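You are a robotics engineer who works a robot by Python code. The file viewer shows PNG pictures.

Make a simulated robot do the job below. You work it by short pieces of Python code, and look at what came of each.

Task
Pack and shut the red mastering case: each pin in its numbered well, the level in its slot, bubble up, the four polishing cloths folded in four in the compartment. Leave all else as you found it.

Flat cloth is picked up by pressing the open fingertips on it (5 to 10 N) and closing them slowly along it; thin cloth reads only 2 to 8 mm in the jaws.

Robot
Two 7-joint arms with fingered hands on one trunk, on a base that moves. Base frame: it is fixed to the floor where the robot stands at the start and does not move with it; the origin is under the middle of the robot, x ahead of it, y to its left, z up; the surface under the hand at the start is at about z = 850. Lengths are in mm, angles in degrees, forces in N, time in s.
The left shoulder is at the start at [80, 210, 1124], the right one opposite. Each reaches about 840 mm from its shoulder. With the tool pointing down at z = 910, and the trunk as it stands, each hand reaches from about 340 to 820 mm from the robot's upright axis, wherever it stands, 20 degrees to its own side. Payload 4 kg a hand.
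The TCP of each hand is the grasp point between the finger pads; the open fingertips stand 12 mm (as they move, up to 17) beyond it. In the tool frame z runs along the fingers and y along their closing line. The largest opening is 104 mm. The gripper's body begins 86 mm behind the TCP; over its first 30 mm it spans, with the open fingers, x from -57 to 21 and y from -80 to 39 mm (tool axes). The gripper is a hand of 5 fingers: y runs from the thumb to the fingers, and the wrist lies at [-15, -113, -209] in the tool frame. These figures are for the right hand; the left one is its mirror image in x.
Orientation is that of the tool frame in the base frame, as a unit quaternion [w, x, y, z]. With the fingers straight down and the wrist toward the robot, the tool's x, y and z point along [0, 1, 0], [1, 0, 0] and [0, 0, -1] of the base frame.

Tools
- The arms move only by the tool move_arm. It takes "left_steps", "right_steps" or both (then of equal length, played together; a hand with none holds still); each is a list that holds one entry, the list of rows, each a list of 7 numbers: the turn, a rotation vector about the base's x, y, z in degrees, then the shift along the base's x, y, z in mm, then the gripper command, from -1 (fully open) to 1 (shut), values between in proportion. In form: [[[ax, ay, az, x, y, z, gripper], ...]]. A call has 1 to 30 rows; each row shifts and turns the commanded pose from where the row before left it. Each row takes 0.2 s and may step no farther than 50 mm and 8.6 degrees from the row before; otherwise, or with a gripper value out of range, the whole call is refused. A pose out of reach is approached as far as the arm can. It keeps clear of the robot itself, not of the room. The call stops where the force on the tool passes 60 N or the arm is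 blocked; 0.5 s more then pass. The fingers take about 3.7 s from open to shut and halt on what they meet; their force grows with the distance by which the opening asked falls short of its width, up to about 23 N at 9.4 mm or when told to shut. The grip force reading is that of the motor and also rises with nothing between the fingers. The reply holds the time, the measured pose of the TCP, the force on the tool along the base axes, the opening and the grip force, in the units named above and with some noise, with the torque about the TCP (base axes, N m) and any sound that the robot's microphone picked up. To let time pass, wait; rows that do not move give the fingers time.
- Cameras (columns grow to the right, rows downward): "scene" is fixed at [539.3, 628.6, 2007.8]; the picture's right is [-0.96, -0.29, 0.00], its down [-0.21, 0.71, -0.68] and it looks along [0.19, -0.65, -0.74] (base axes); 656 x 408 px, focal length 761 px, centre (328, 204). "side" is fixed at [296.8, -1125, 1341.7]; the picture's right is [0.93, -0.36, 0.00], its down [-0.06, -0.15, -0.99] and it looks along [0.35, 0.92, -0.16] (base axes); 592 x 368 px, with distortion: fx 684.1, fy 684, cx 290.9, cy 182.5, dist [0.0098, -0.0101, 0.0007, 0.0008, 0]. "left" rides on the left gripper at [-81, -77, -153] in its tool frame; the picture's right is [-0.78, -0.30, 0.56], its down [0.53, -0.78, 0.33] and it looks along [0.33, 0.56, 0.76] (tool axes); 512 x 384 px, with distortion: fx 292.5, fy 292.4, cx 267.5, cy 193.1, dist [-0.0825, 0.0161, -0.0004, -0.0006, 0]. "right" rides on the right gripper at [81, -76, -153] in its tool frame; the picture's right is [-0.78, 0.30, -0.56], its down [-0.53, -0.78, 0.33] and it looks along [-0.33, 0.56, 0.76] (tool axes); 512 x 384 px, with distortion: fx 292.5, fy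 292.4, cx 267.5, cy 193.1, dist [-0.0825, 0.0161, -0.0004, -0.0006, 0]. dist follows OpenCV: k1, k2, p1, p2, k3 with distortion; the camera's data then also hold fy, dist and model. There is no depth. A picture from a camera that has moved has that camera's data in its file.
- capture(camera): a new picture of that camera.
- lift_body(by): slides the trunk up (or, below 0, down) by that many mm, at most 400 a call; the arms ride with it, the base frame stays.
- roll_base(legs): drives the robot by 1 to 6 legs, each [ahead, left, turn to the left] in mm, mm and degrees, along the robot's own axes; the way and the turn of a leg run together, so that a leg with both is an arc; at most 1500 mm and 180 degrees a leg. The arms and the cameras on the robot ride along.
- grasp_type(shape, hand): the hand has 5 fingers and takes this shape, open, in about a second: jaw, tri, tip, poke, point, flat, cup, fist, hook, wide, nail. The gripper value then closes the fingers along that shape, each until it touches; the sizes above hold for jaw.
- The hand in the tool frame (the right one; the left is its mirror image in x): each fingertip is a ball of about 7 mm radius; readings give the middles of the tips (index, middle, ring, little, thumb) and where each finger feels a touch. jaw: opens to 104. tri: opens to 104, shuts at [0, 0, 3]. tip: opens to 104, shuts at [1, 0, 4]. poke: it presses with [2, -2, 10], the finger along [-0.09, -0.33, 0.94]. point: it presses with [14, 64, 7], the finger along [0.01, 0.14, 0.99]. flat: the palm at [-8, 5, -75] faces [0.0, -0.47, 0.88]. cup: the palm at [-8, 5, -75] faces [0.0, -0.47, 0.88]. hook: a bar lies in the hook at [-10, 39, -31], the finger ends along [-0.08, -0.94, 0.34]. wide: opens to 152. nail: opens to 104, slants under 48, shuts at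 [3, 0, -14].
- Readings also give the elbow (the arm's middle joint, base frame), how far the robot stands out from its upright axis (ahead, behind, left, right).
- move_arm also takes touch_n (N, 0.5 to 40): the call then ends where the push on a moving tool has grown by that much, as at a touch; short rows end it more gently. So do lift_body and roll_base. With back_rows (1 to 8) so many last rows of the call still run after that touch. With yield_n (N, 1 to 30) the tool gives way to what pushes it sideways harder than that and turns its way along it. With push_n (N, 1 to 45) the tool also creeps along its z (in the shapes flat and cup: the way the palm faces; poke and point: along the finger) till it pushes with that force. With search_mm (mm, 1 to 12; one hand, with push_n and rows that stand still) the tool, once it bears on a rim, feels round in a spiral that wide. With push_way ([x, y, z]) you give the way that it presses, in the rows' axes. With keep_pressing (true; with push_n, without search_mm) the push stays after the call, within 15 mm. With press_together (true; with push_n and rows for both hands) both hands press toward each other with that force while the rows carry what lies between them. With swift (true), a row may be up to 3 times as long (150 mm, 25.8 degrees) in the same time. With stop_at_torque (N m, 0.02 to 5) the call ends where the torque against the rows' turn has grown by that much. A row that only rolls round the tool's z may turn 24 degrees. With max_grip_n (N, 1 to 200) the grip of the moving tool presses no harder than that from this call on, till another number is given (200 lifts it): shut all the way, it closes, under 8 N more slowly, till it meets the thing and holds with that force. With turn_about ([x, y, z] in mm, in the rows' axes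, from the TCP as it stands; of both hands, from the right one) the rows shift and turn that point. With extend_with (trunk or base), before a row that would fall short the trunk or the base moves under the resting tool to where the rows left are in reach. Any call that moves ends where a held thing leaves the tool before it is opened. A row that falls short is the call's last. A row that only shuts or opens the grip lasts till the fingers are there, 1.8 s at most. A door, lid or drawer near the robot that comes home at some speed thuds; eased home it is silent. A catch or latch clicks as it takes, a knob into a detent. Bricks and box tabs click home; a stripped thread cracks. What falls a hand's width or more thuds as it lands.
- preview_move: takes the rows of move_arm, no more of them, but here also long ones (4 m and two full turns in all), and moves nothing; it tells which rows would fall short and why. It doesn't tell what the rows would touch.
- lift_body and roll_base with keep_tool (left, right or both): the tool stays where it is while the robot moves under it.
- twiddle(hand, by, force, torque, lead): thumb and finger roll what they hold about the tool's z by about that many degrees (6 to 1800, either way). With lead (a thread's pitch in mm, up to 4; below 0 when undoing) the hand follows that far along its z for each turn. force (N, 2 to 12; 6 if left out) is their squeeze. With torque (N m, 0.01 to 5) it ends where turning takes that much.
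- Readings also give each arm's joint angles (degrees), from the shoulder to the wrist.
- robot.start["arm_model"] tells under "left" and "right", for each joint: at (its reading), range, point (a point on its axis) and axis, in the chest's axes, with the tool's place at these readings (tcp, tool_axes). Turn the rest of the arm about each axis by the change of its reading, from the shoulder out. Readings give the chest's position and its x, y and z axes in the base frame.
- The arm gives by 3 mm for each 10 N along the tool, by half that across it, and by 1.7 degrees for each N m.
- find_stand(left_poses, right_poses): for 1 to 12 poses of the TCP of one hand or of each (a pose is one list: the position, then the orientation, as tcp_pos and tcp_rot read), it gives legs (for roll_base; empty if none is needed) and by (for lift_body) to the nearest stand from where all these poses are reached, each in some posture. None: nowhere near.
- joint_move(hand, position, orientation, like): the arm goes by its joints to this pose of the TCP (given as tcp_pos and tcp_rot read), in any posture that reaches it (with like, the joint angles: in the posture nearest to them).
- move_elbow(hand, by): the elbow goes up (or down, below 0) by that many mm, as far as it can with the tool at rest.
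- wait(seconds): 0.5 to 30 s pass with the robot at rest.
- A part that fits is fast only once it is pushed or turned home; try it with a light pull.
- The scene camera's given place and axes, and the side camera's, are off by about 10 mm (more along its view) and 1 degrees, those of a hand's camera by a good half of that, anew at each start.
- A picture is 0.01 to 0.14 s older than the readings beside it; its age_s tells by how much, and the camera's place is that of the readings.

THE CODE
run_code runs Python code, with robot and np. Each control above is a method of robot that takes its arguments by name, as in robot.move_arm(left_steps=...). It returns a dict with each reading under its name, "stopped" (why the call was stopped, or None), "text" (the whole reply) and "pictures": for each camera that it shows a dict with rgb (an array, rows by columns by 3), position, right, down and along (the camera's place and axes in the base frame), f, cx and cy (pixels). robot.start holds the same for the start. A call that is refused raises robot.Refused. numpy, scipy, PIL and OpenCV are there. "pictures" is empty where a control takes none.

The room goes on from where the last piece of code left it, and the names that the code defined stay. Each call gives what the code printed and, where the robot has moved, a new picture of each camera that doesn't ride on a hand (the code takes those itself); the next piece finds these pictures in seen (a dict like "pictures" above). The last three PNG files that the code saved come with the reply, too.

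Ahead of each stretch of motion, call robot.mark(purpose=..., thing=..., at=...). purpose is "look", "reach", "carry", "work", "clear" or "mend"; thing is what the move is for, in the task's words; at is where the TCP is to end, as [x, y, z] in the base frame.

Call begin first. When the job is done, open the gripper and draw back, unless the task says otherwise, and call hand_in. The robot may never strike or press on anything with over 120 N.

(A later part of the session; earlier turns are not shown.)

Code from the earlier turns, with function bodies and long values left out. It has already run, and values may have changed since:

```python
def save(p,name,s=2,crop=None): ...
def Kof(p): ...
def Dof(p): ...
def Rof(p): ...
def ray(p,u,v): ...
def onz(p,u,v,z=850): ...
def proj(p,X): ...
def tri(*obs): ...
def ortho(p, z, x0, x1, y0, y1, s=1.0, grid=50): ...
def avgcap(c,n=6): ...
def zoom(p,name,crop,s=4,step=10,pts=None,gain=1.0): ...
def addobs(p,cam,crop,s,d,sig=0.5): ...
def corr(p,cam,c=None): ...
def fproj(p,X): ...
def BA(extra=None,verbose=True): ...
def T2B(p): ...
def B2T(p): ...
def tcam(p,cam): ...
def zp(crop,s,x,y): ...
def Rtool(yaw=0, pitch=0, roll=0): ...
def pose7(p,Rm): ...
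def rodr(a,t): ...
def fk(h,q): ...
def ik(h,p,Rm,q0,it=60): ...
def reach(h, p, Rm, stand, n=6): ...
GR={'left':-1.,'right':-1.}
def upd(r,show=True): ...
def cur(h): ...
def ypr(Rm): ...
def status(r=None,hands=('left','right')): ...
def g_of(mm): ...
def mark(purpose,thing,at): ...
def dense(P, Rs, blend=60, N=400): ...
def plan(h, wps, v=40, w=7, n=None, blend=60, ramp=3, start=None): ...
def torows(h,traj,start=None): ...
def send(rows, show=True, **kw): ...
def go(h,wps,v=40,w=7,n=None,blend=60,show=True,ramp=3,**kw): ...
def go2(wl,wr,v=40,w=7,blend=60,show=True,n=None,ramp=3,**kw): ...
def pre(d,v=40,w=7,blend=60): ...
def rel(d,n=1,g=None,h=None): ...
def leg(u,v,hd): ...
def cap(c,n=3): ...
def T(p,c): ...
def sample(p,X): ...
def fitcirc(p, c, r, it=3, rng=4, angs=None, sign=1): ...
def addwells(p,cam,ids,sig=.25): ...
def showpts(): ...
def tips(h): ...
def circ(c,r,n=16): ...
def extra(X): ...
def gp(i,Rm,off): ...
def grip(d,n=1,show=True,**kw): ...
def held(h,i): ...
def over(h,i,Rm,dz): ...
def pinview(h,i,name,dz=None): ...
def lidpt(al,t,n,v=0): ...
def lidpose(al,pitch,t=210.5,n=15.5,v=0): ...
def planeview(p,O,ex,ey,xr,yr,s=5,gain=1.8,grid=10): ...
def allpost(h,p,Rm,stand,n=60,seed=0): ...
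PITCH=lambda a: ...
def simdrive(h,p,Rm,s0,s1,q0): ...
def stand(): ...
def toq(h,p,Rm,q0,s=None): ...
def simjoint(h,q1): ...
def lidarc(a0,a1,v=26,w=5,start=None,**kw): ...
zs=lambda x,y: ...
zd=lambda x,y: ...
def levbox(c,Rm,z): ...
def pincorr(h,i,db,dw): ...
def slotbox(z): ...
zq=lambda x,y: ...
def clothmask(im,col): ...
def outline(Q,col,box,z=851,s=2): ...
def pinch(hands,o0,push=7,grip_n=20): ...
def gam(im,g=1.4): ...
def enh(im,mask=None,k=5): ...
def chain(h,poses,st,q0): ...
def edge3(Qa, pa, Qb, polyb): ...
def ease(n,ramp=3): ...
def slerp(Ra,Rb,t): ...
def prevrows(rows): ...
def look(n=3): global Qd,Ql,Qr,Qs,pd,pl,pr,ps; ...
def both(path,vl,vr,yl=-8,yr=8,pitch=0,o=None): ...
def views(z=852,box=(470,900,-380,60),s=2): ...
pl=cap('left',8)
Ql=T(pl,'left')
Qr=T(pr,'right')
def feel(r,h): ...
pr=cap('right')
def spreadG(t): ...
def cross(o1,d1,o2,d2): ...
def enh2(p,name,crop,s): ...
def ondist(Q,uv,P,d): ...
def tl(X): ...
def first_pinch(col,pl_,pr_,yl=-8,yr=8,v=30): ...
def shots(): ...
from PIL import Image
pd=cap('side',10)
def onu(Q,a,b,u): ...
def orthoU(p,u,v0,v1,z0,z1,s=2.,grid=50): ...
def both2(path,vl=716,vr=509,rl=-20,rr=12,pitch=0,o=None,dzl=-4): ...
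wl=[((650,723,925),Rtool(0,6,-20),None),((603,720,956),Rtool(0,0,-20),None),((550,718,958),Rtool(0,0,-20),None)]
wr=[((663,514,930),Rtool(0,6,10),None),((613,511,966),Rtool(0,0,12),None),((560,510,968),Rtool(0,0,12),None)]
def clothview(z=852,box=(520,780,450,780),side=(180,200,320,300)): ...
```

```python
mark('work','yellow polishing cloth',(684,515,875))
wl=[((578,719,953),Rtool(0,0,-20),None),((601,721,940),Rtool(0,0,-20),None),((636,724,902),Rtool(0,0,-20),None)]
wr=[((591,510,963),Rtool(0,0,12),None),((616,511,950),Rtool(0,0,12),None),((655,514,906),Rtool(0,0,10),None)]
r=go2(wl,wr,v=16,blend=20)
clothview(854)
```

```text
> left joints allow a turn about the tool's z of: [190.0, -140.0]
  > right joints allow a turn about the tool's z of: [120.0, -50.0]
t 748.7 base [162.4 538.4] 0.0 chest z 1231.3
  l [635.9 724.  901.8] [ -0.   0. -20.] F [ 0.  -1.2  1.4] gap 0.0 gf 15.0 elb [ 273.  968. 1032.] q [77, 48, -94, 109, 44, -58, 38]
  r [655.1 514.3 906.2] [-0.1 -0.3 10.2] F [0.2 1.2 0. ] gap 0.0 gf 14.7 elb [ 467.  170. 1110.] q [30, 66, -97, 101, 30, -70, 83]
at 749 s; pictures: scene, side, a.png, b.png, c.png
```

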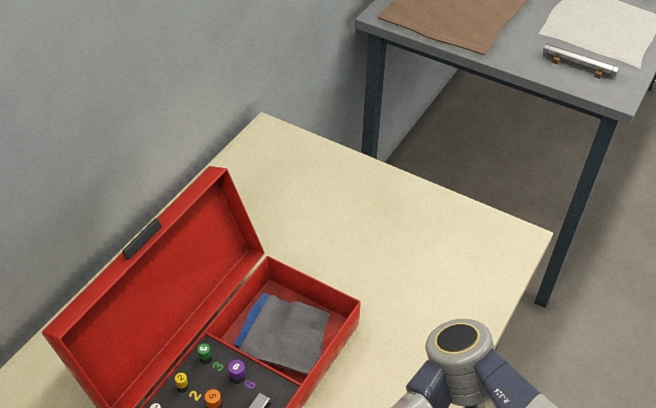

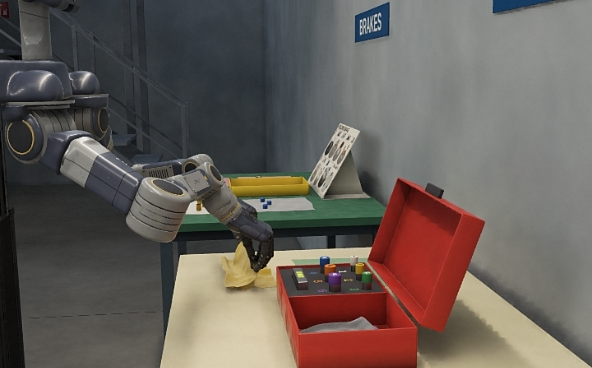

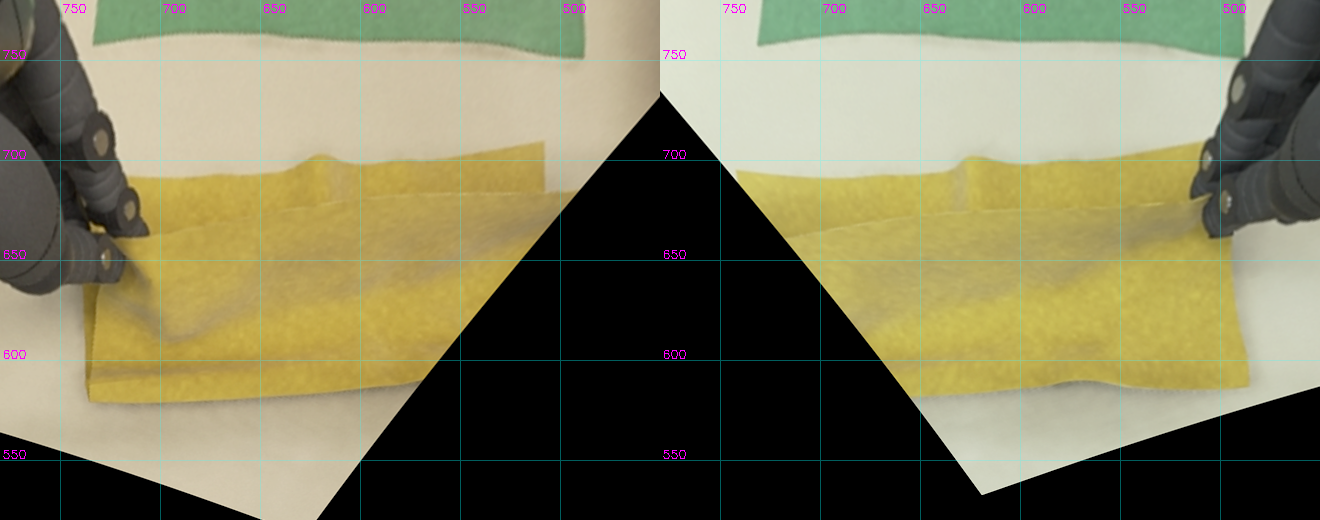

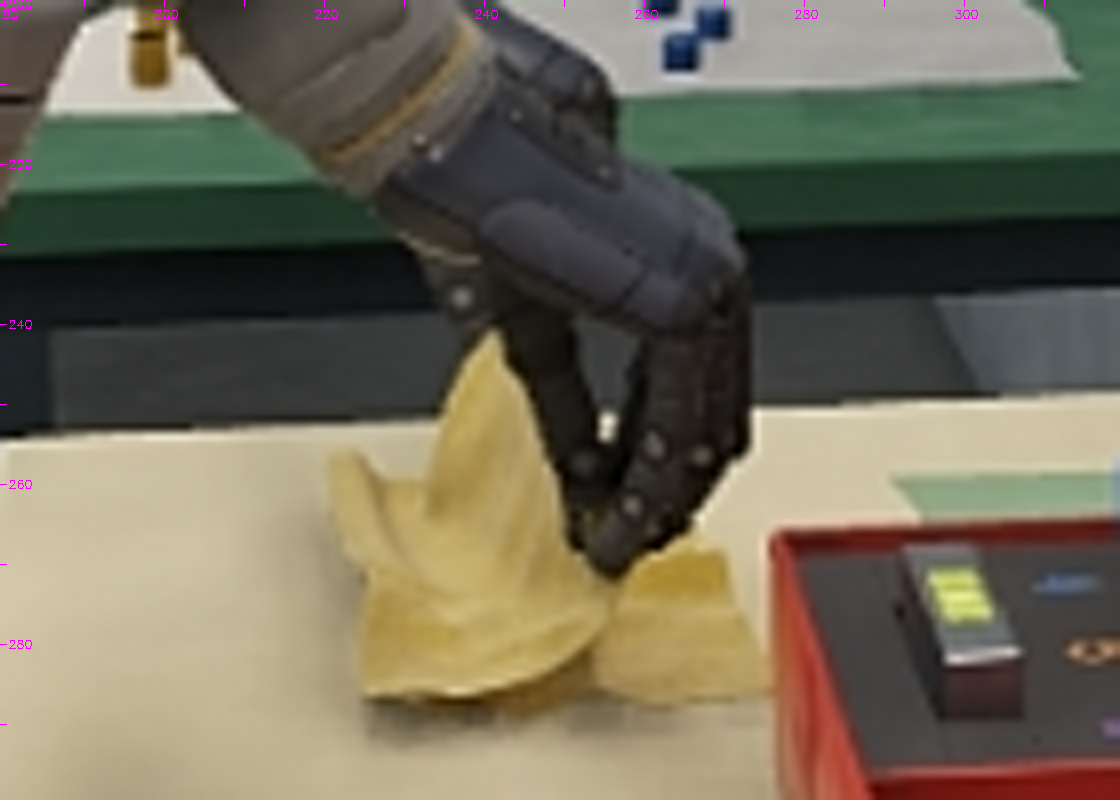

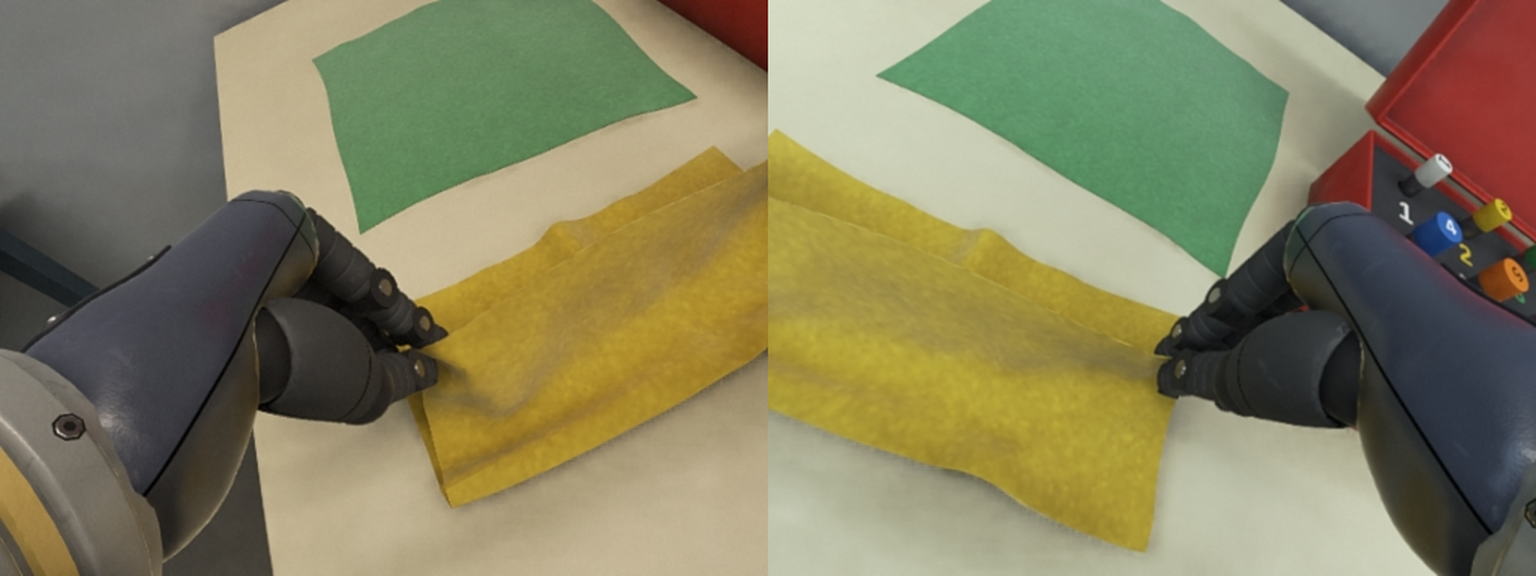

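```python
wl=[((655,726,874),Rtool(0,10,-20),None)]
wr=[((678,515,872),Rtool(0,10,8),None)]
r=go2(wl,wr,v=14)
clothview(854)
```

```text
> left joints allow a turn about the tool's z of: [20.0, -140.0]
  > right joints allow a turn about the tool's z of: [120.0, -360.0]
t 753.9 base [162.4 538.4] 0.0 chest z 1230.6
  l [655.3 725.5 874. ] [ -0.1  10.1 -19.8] F [ 0.  -2.6  1.3] gap 0.0 gf 15.1 elb [ 242.  947. 1007.] q [84, 41, -102, 105, 35, -44, 32]
  r [678.1 515.  872.1] [ 0.3 10.2  7.8] F [-0.9  2.   0. ] gap 0.0 gf 15.1 elb [ 462.  179. 1088.] q [29, 61, -104, 97, 12, -66, 90]
at 754 s; pictures: scene, side, a.png, b.png, c.png
```

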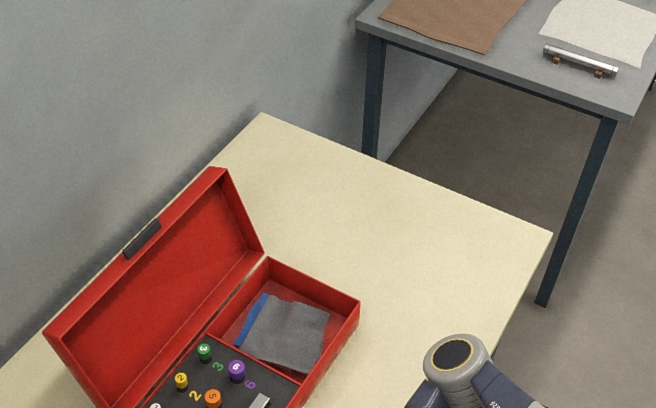

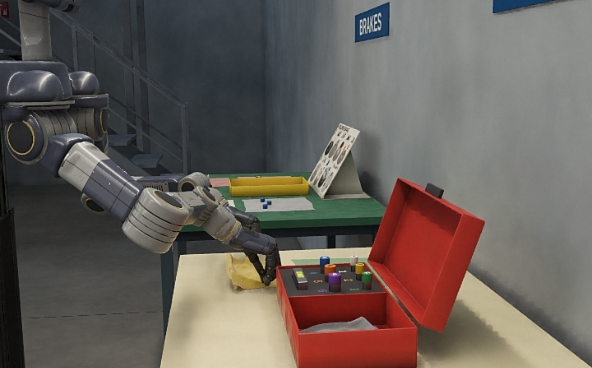

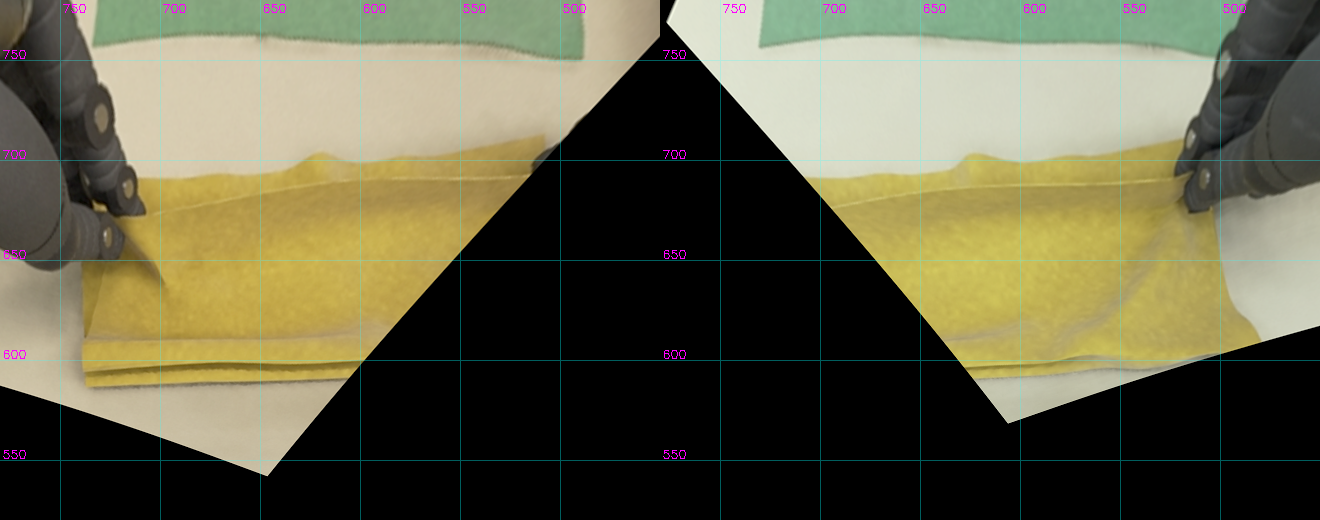

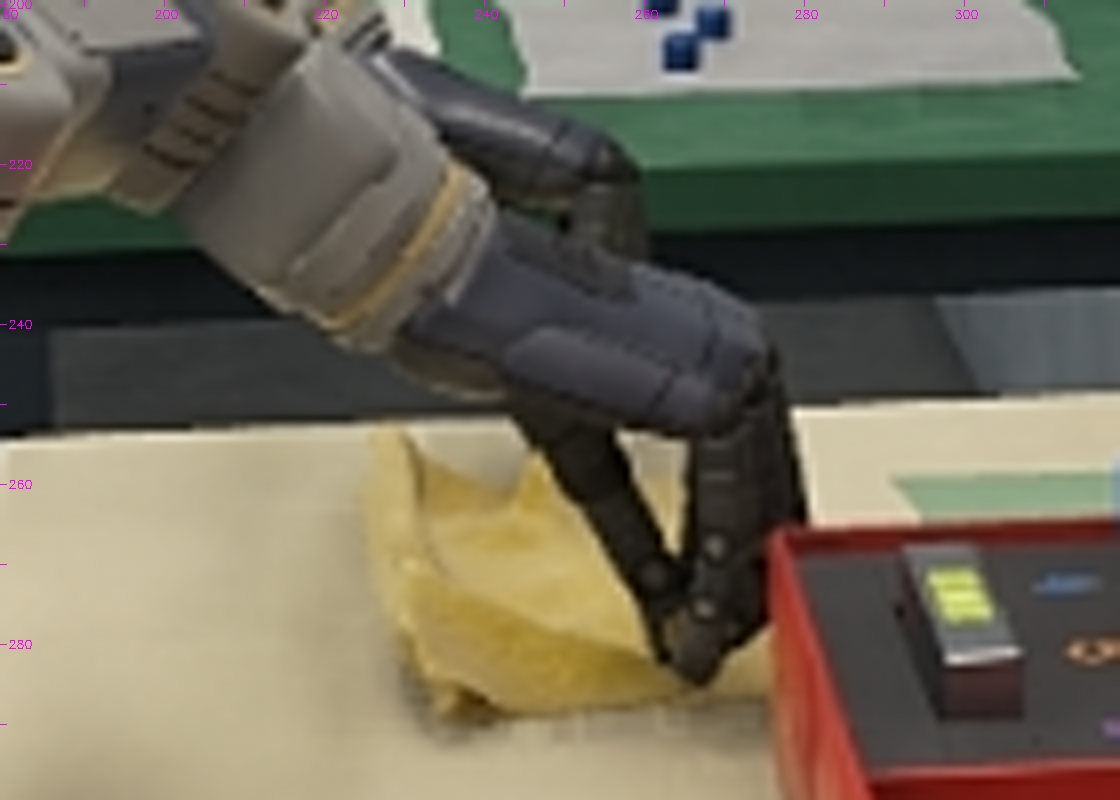

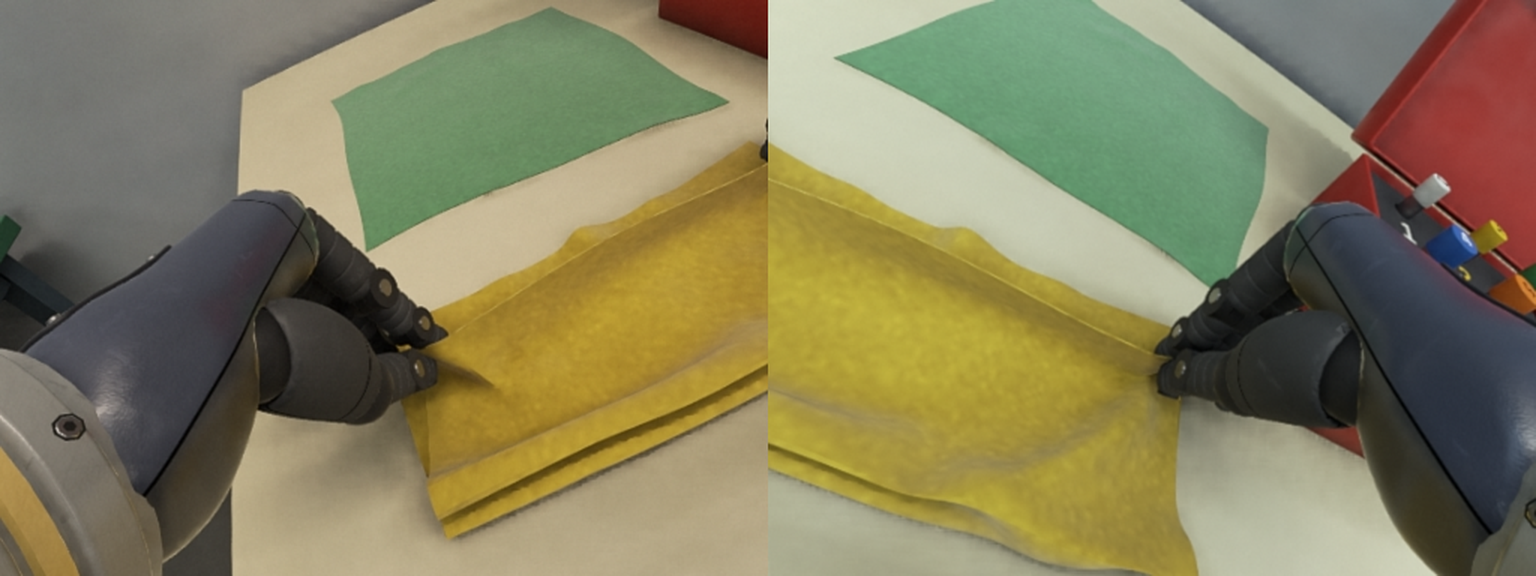

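```python
look(8)
zoom(pl,'a.png',(250,220,512,384),5,gain=1.3)
zoom(pr,'b.png',(0,220,320,384),4,gain=1.3)
zoom(pd,'c.png',(215,245,285,297),16,gain=0.7)
```

```text
at 756 s; pictures: a.png, b.png, c.png
```

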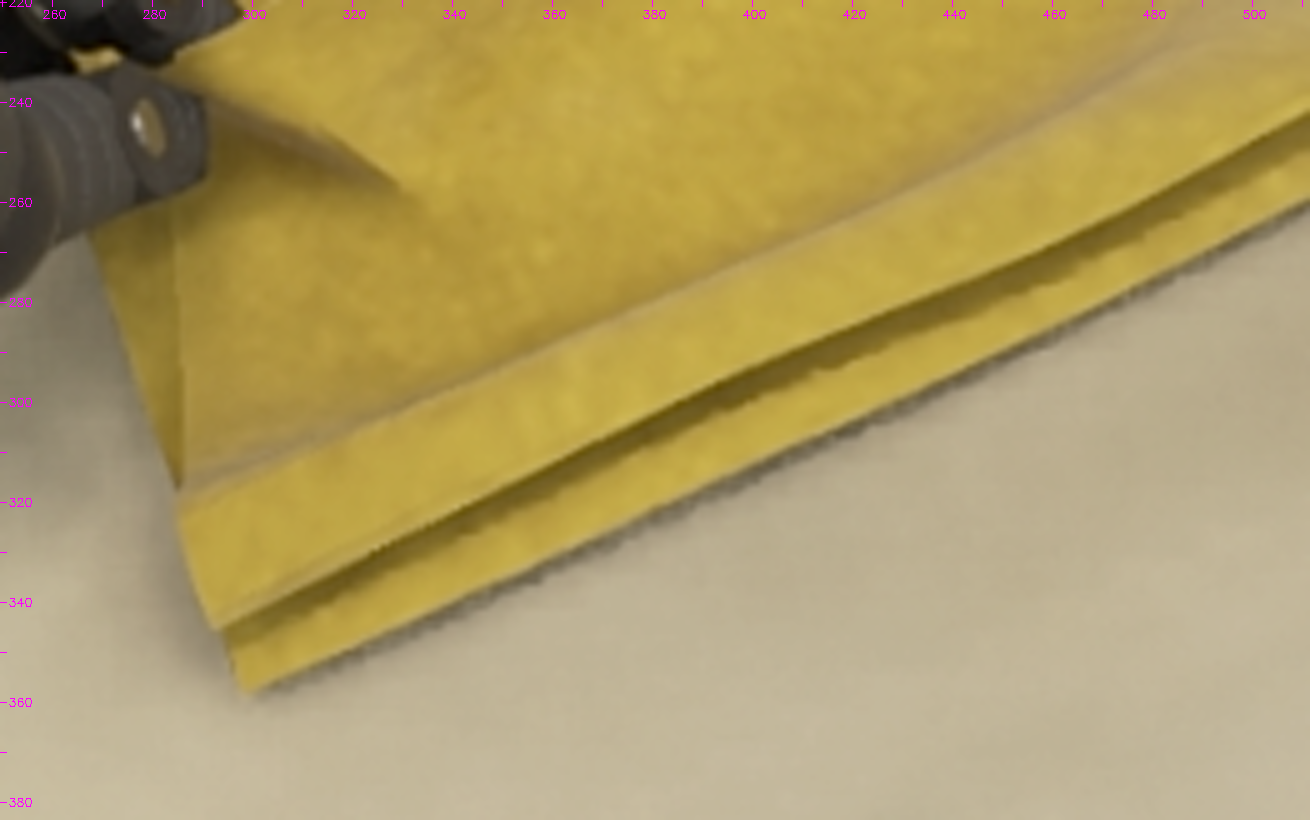

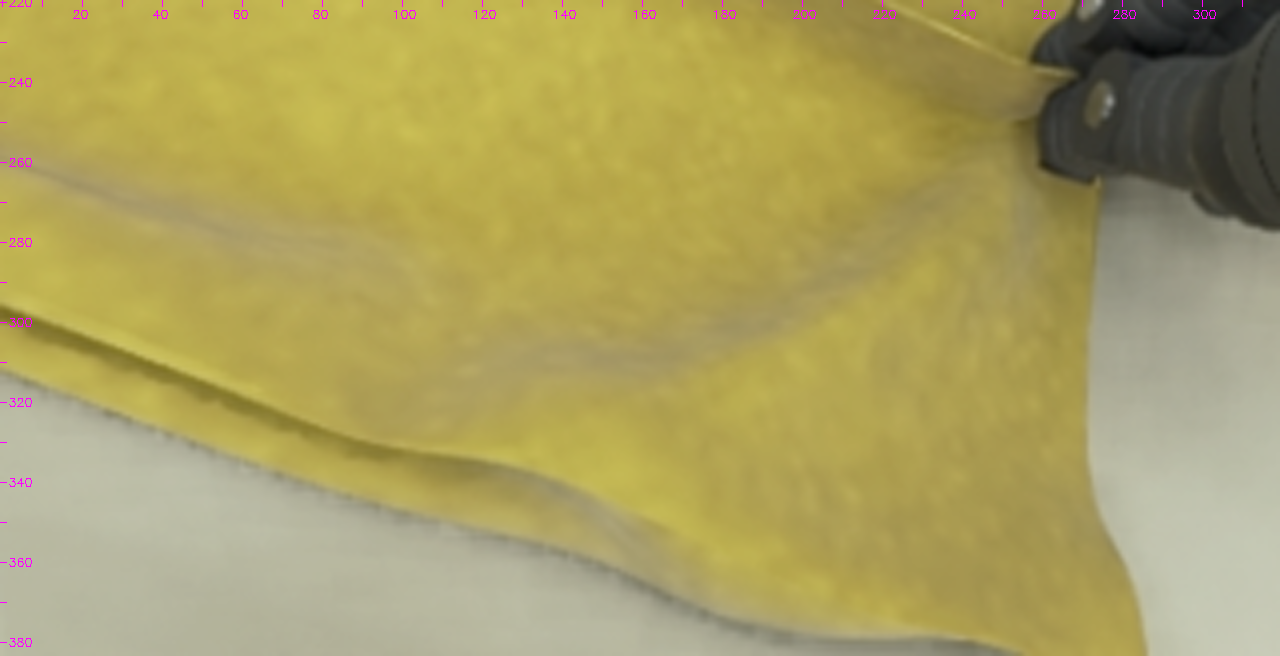

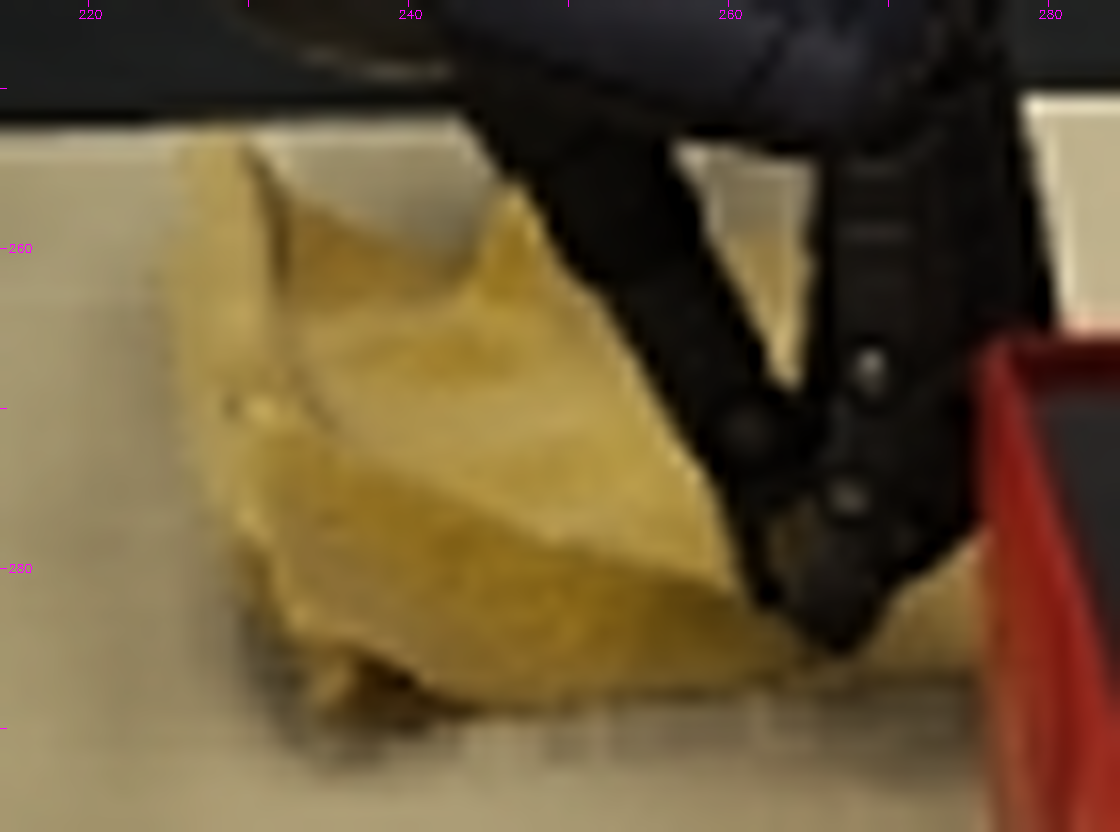

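```python
mark('clear','yellow polishing cloth',(690,505,960))
r=send({h:rel((12,0,-2),4,g_of(30),h) for h in ('left','right')},show=False)
wl=[((684,742,878),Rtool(0,10,-20),None),((680,765,920),Rtool(0,5,-20),None),((645,790,990),Rtool(-8,0,-15),44)]
wr=[((703,508,880),Rtool(0,10,8),None),((695,510,925),Rtool(8,5,5),None),((660,560,985),Rtool(40,0,0),44)]
r=go2(wl,wr,v=30,blend=25)
clothview(854)
```

```text
> left joints allow a turn about the tool's z of: [180.0, -160.0]
  > right joints allow a turn about the tool's z of: [170.0, -140.0]
t 759.5 base [162.4 538.4] 0.0 chest z 1230.7
  l [644.6 789.6 989.8] [ -7.9   0.  -15.1] F [-0.6  0.7  2. ] gap 43.9 gf 0.0 elb [ 286. 1019. 1115.] q [76, 68, -82, 107, 71, -64, 24]
  r [660.4 560.3 985.7] [39.9 -0.   0. ] F [-0.6  1.6 -2. ] gap 42.8 gf 0.1 elb [ 504.  184. 1202.] q [24, 84, -92, 96, 62, -58, 38]
at 759 s; pictures: scene, side, a.png, b.png, c.png
```

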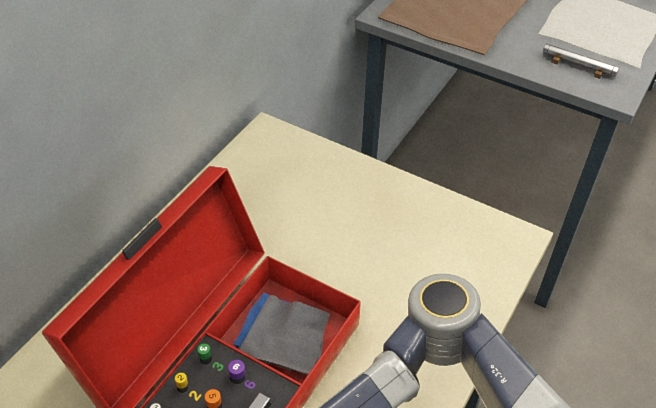

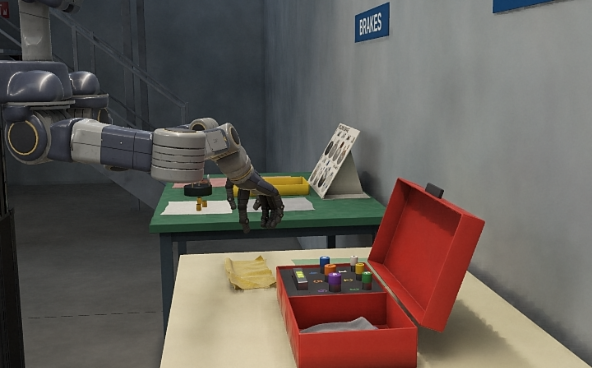

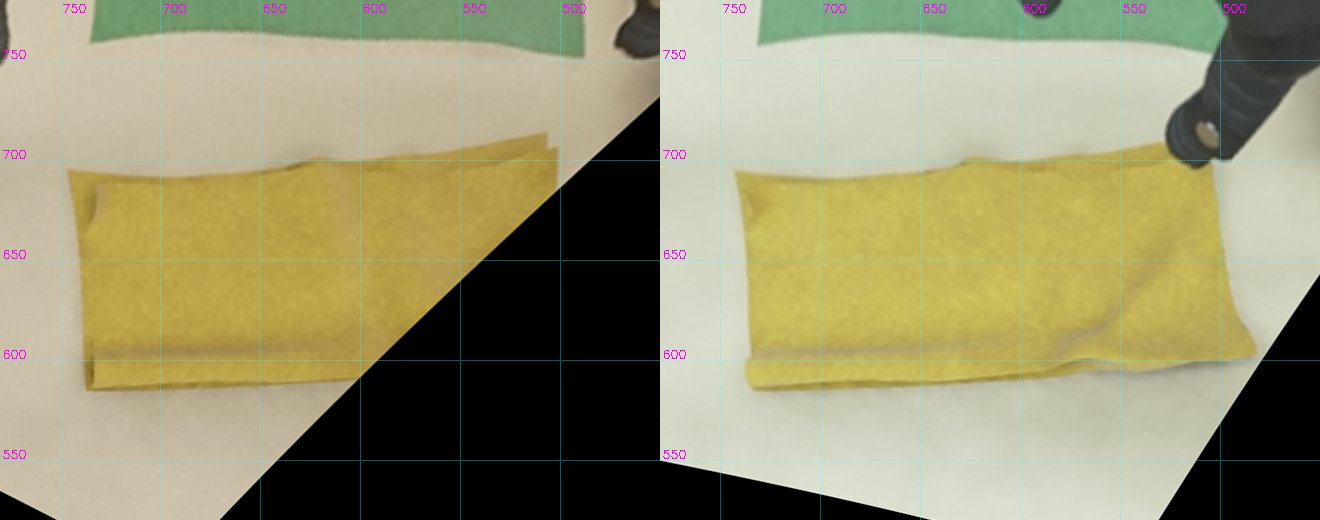

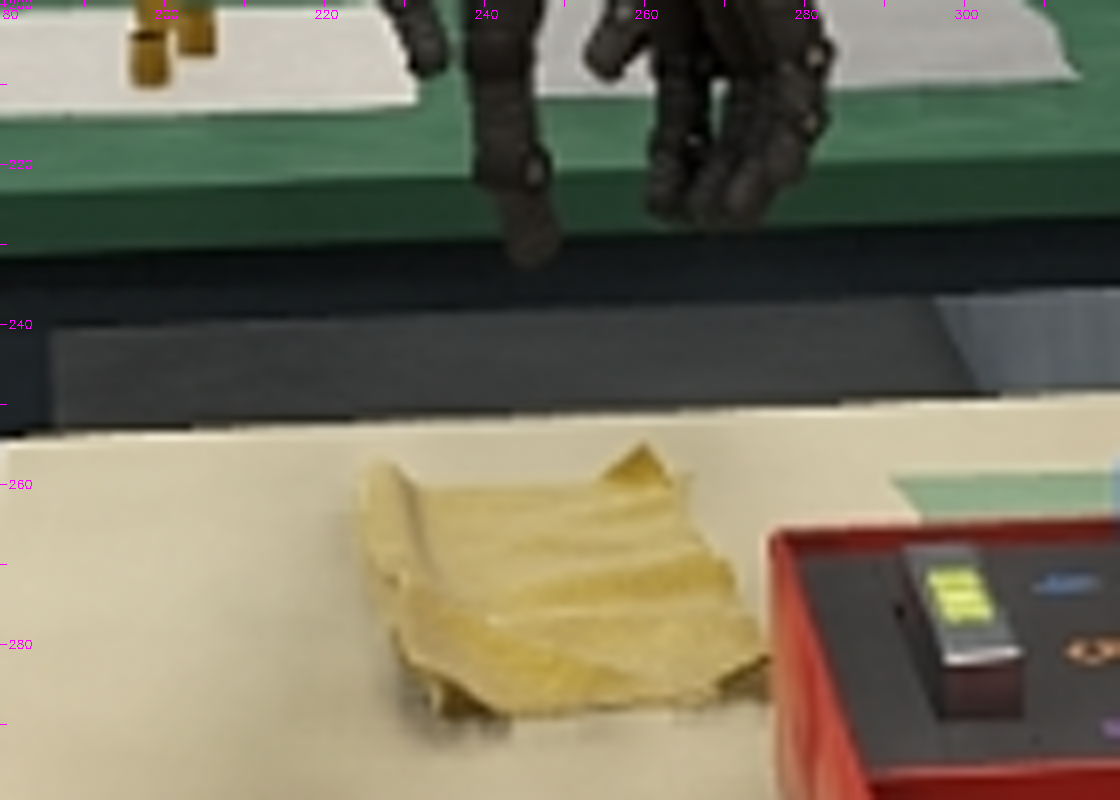

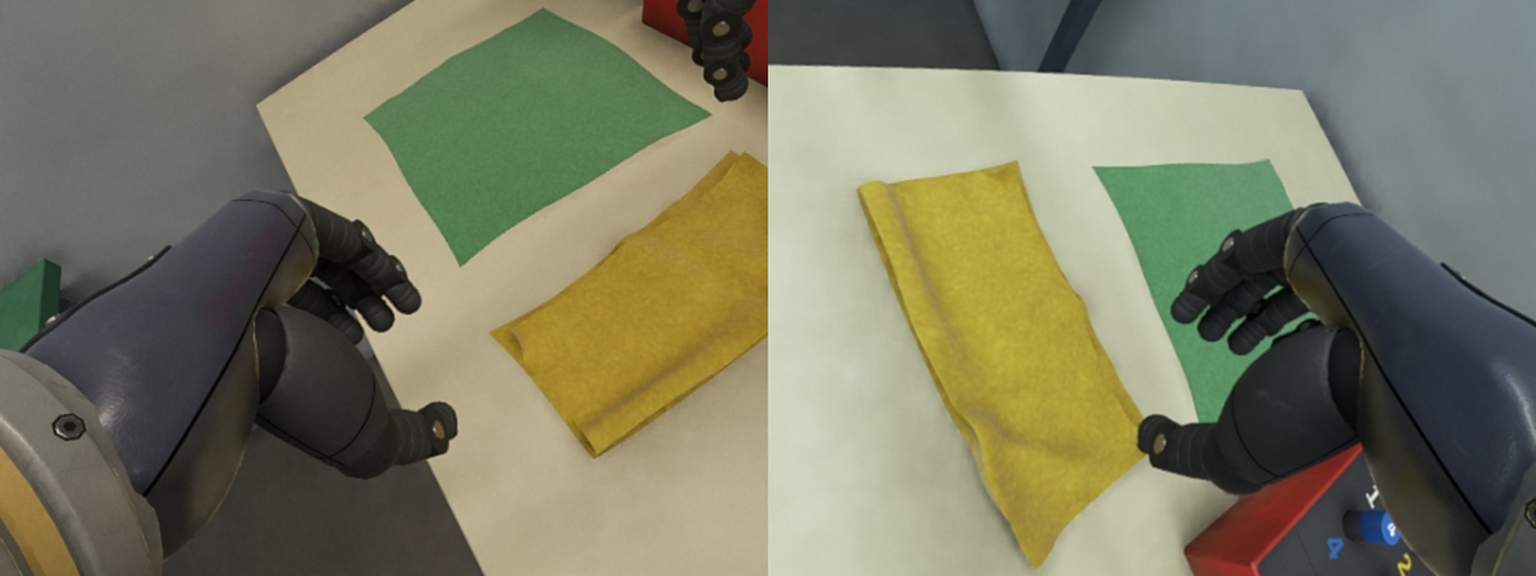

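```python
w=[((645,615,920),Rtool(85,0.5,0),None),((643,619,872),Rtool(92,0.5,0),46)]
pre({'right':w},v=30)
mark('reach','yellow polishing cloth',(643,619,870))
r=go('right',w,v=30,blend=30,show=False)
mark('work','yellow polishing cloth',(643,619,862))
r=send({'right':[[0]*6+[GR['right']]]*4},push_n=7)
feel(r,'right')
clothview(854)
```

```text
12 rows: every row is in reach
right fingertips at the last pose, as now bent (base frame): [[779.0, 466.0, 867.0], [795.0, 463.0, 867.0], [811.0, 459.0, 871.0], [827.0, 457.0, 884.0], [772.0, 407.0, 868.0]]
  > right joints allow a turn about the tool's z of: [190.0, -60.0]
t 763.4 base [162.4 538.4] 0.0 chest z 1230.4
  l [644.6 790.5 990.4] [ -7.8   0.1 -15.1] F [-0.8 -0.5  1.1] gap 43.9 gf 0.1 elb [ 286. 1019. 1115.] q [77, 68, -82, 107, 71, -64, 24]
  r [642.5 619.5 862.7] [91.9  0.3 -0.2] F [1.5 1.7 2.9] gap 45.3 gf 0.1 elb [ 507.  248. 1114.] q [12, 67, -90, 66, 96, -52, -47]
  tips [[5.6, 29.8, 3.2], [-10.9, 30.4, 4.3], [-27.2, 30.0, -0.3], [-43.0, 33.4, -13.5], [0.2, -31.1, 3.2]] touch None torque(tool) [ 0.4  0.1 -0.1] mean F [1.4, 0.96, 1.06]
at 763 s; pictures: scene, side, a.png, b.png, c.png
```

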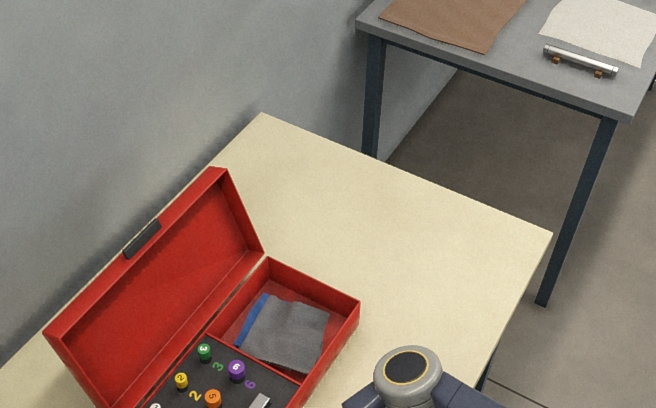

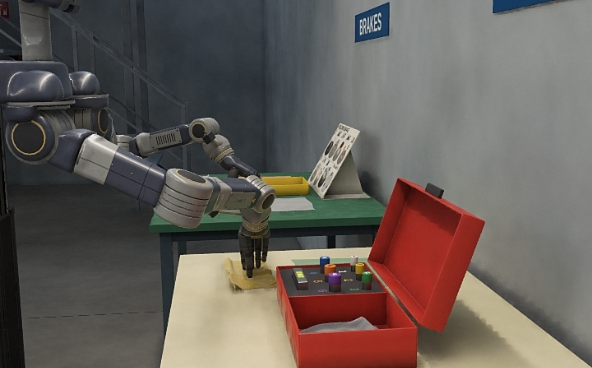

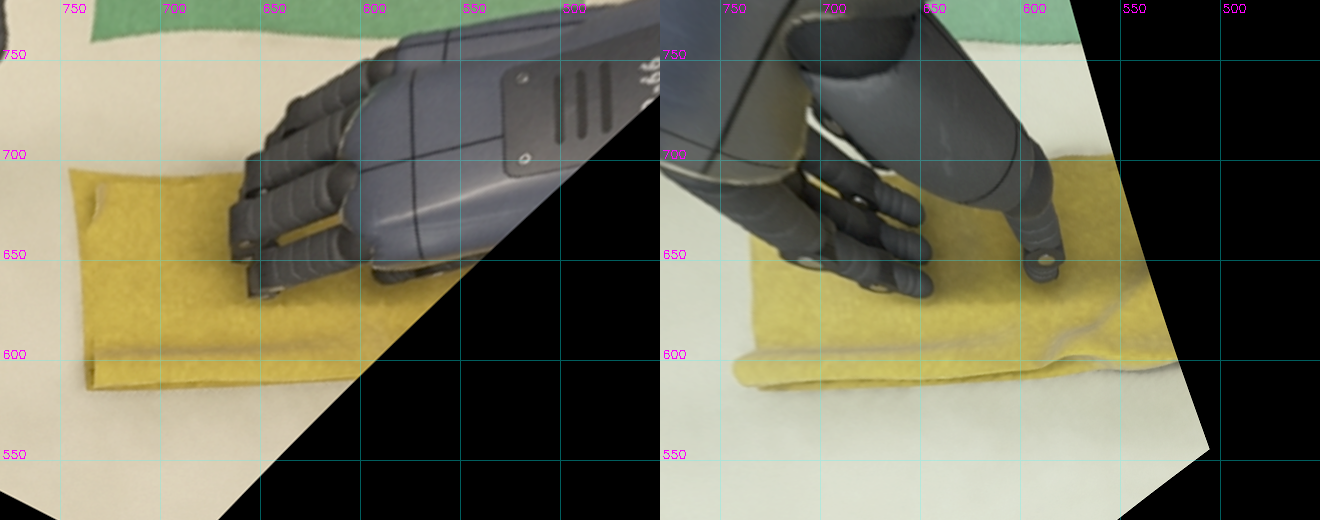

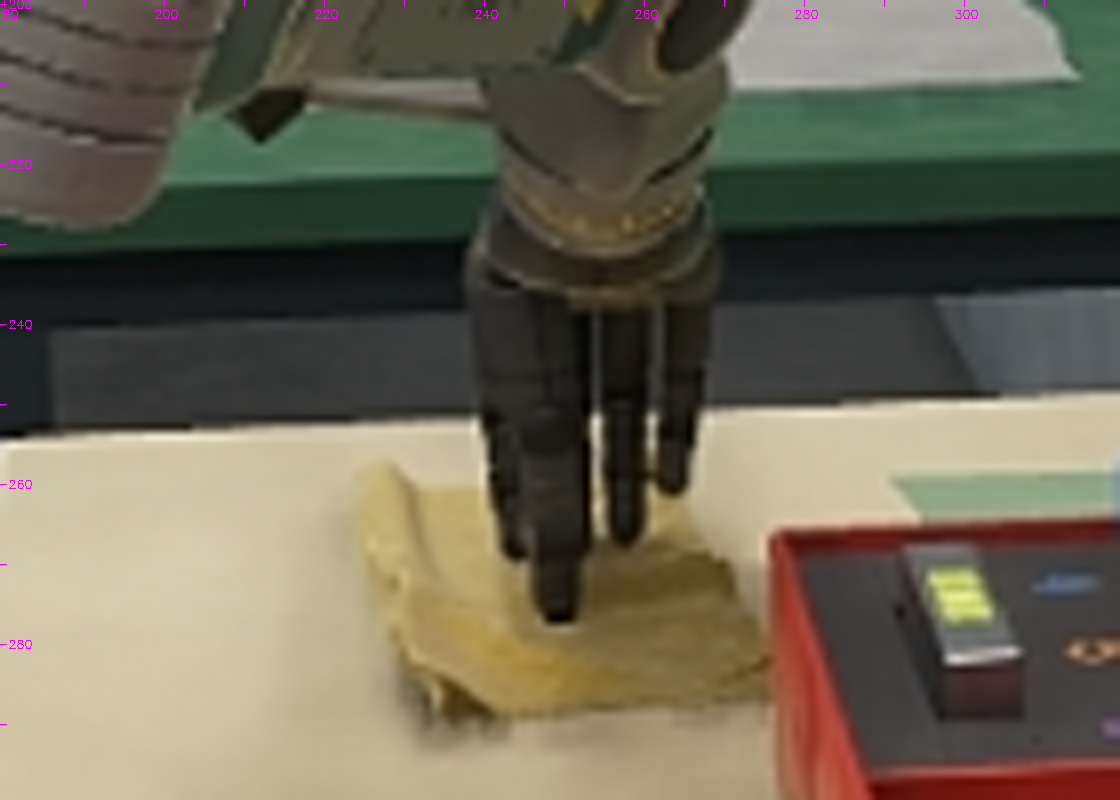

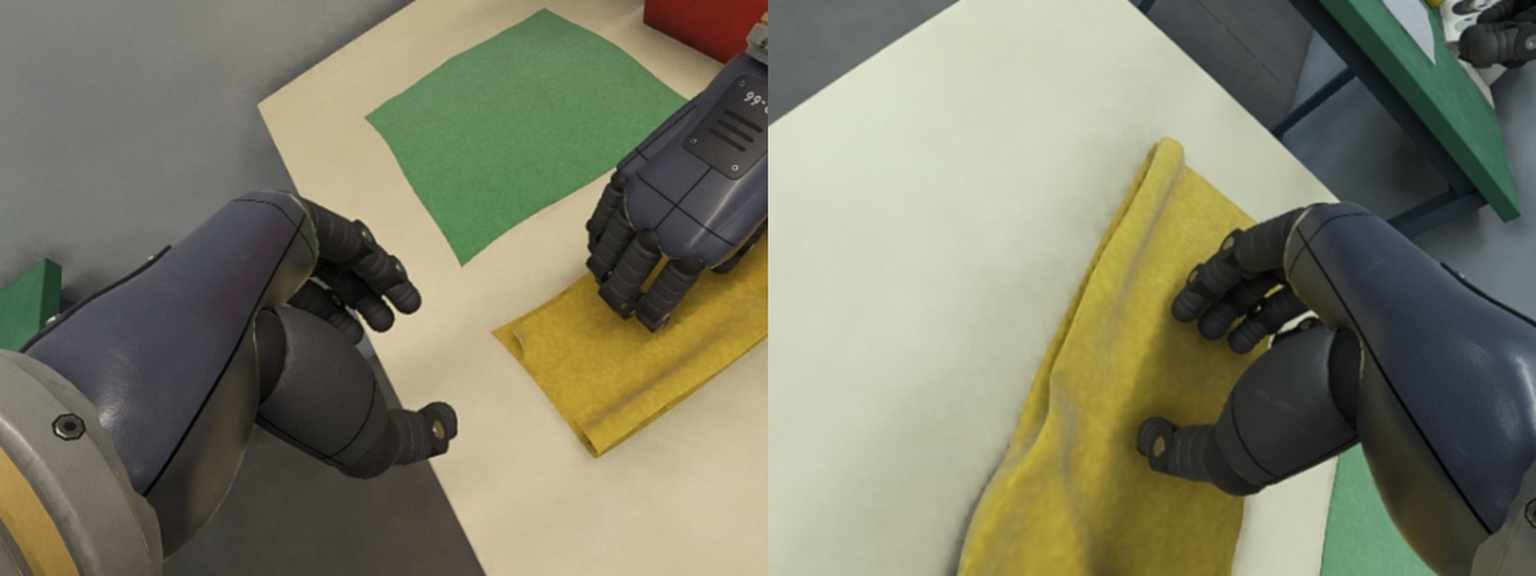

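```python
gs=[GR['right']]*3+[g_of(o) for o in np.arange(42,6,-4)]+[1.]*3
r=send({'right':[[0]*6+[g] for g in gs]},push_n=7,max_grip_n=20)
feel(r,'right')
clothview(854)
```

```text
> right joints allow a turn about the tool's z of: [190.0, -60.0]
t 768.1 base [162.4 538.4] 0.0 chest z 1230.3
  l [644.4 790.6 990.4] [ -7.8   0.1 -15.1] F [-0.6 -0.6  0.8] gap 43.9 gf 0.0 elb [ 286. 1019. 1115.] q [76, 68, -82, 107, 71, -64, 23]
  r [642.5 620.3 862. ] [91.9  0.5 -0.2] F [-0.1  2.4  7.2] gap 8.7 gf 20.3 elb [ 506.  248. 1112.] q [12, 67, -90, 66, 96, -52, -48]
  tips [[4.4, 11.9, 3.7], [-11.1, 11.0, 2.8], [-27.6, 8.0, 1.2], [-41.9, 9.5, -11.8], [1.8, -2.2, -0.3]] touch None torque(tool) [0.2 0.  0. ] mean F [1.2, 2.16, 6.75]
at 768 s; pictures: scene, side, a.png, b.png, c.png
```

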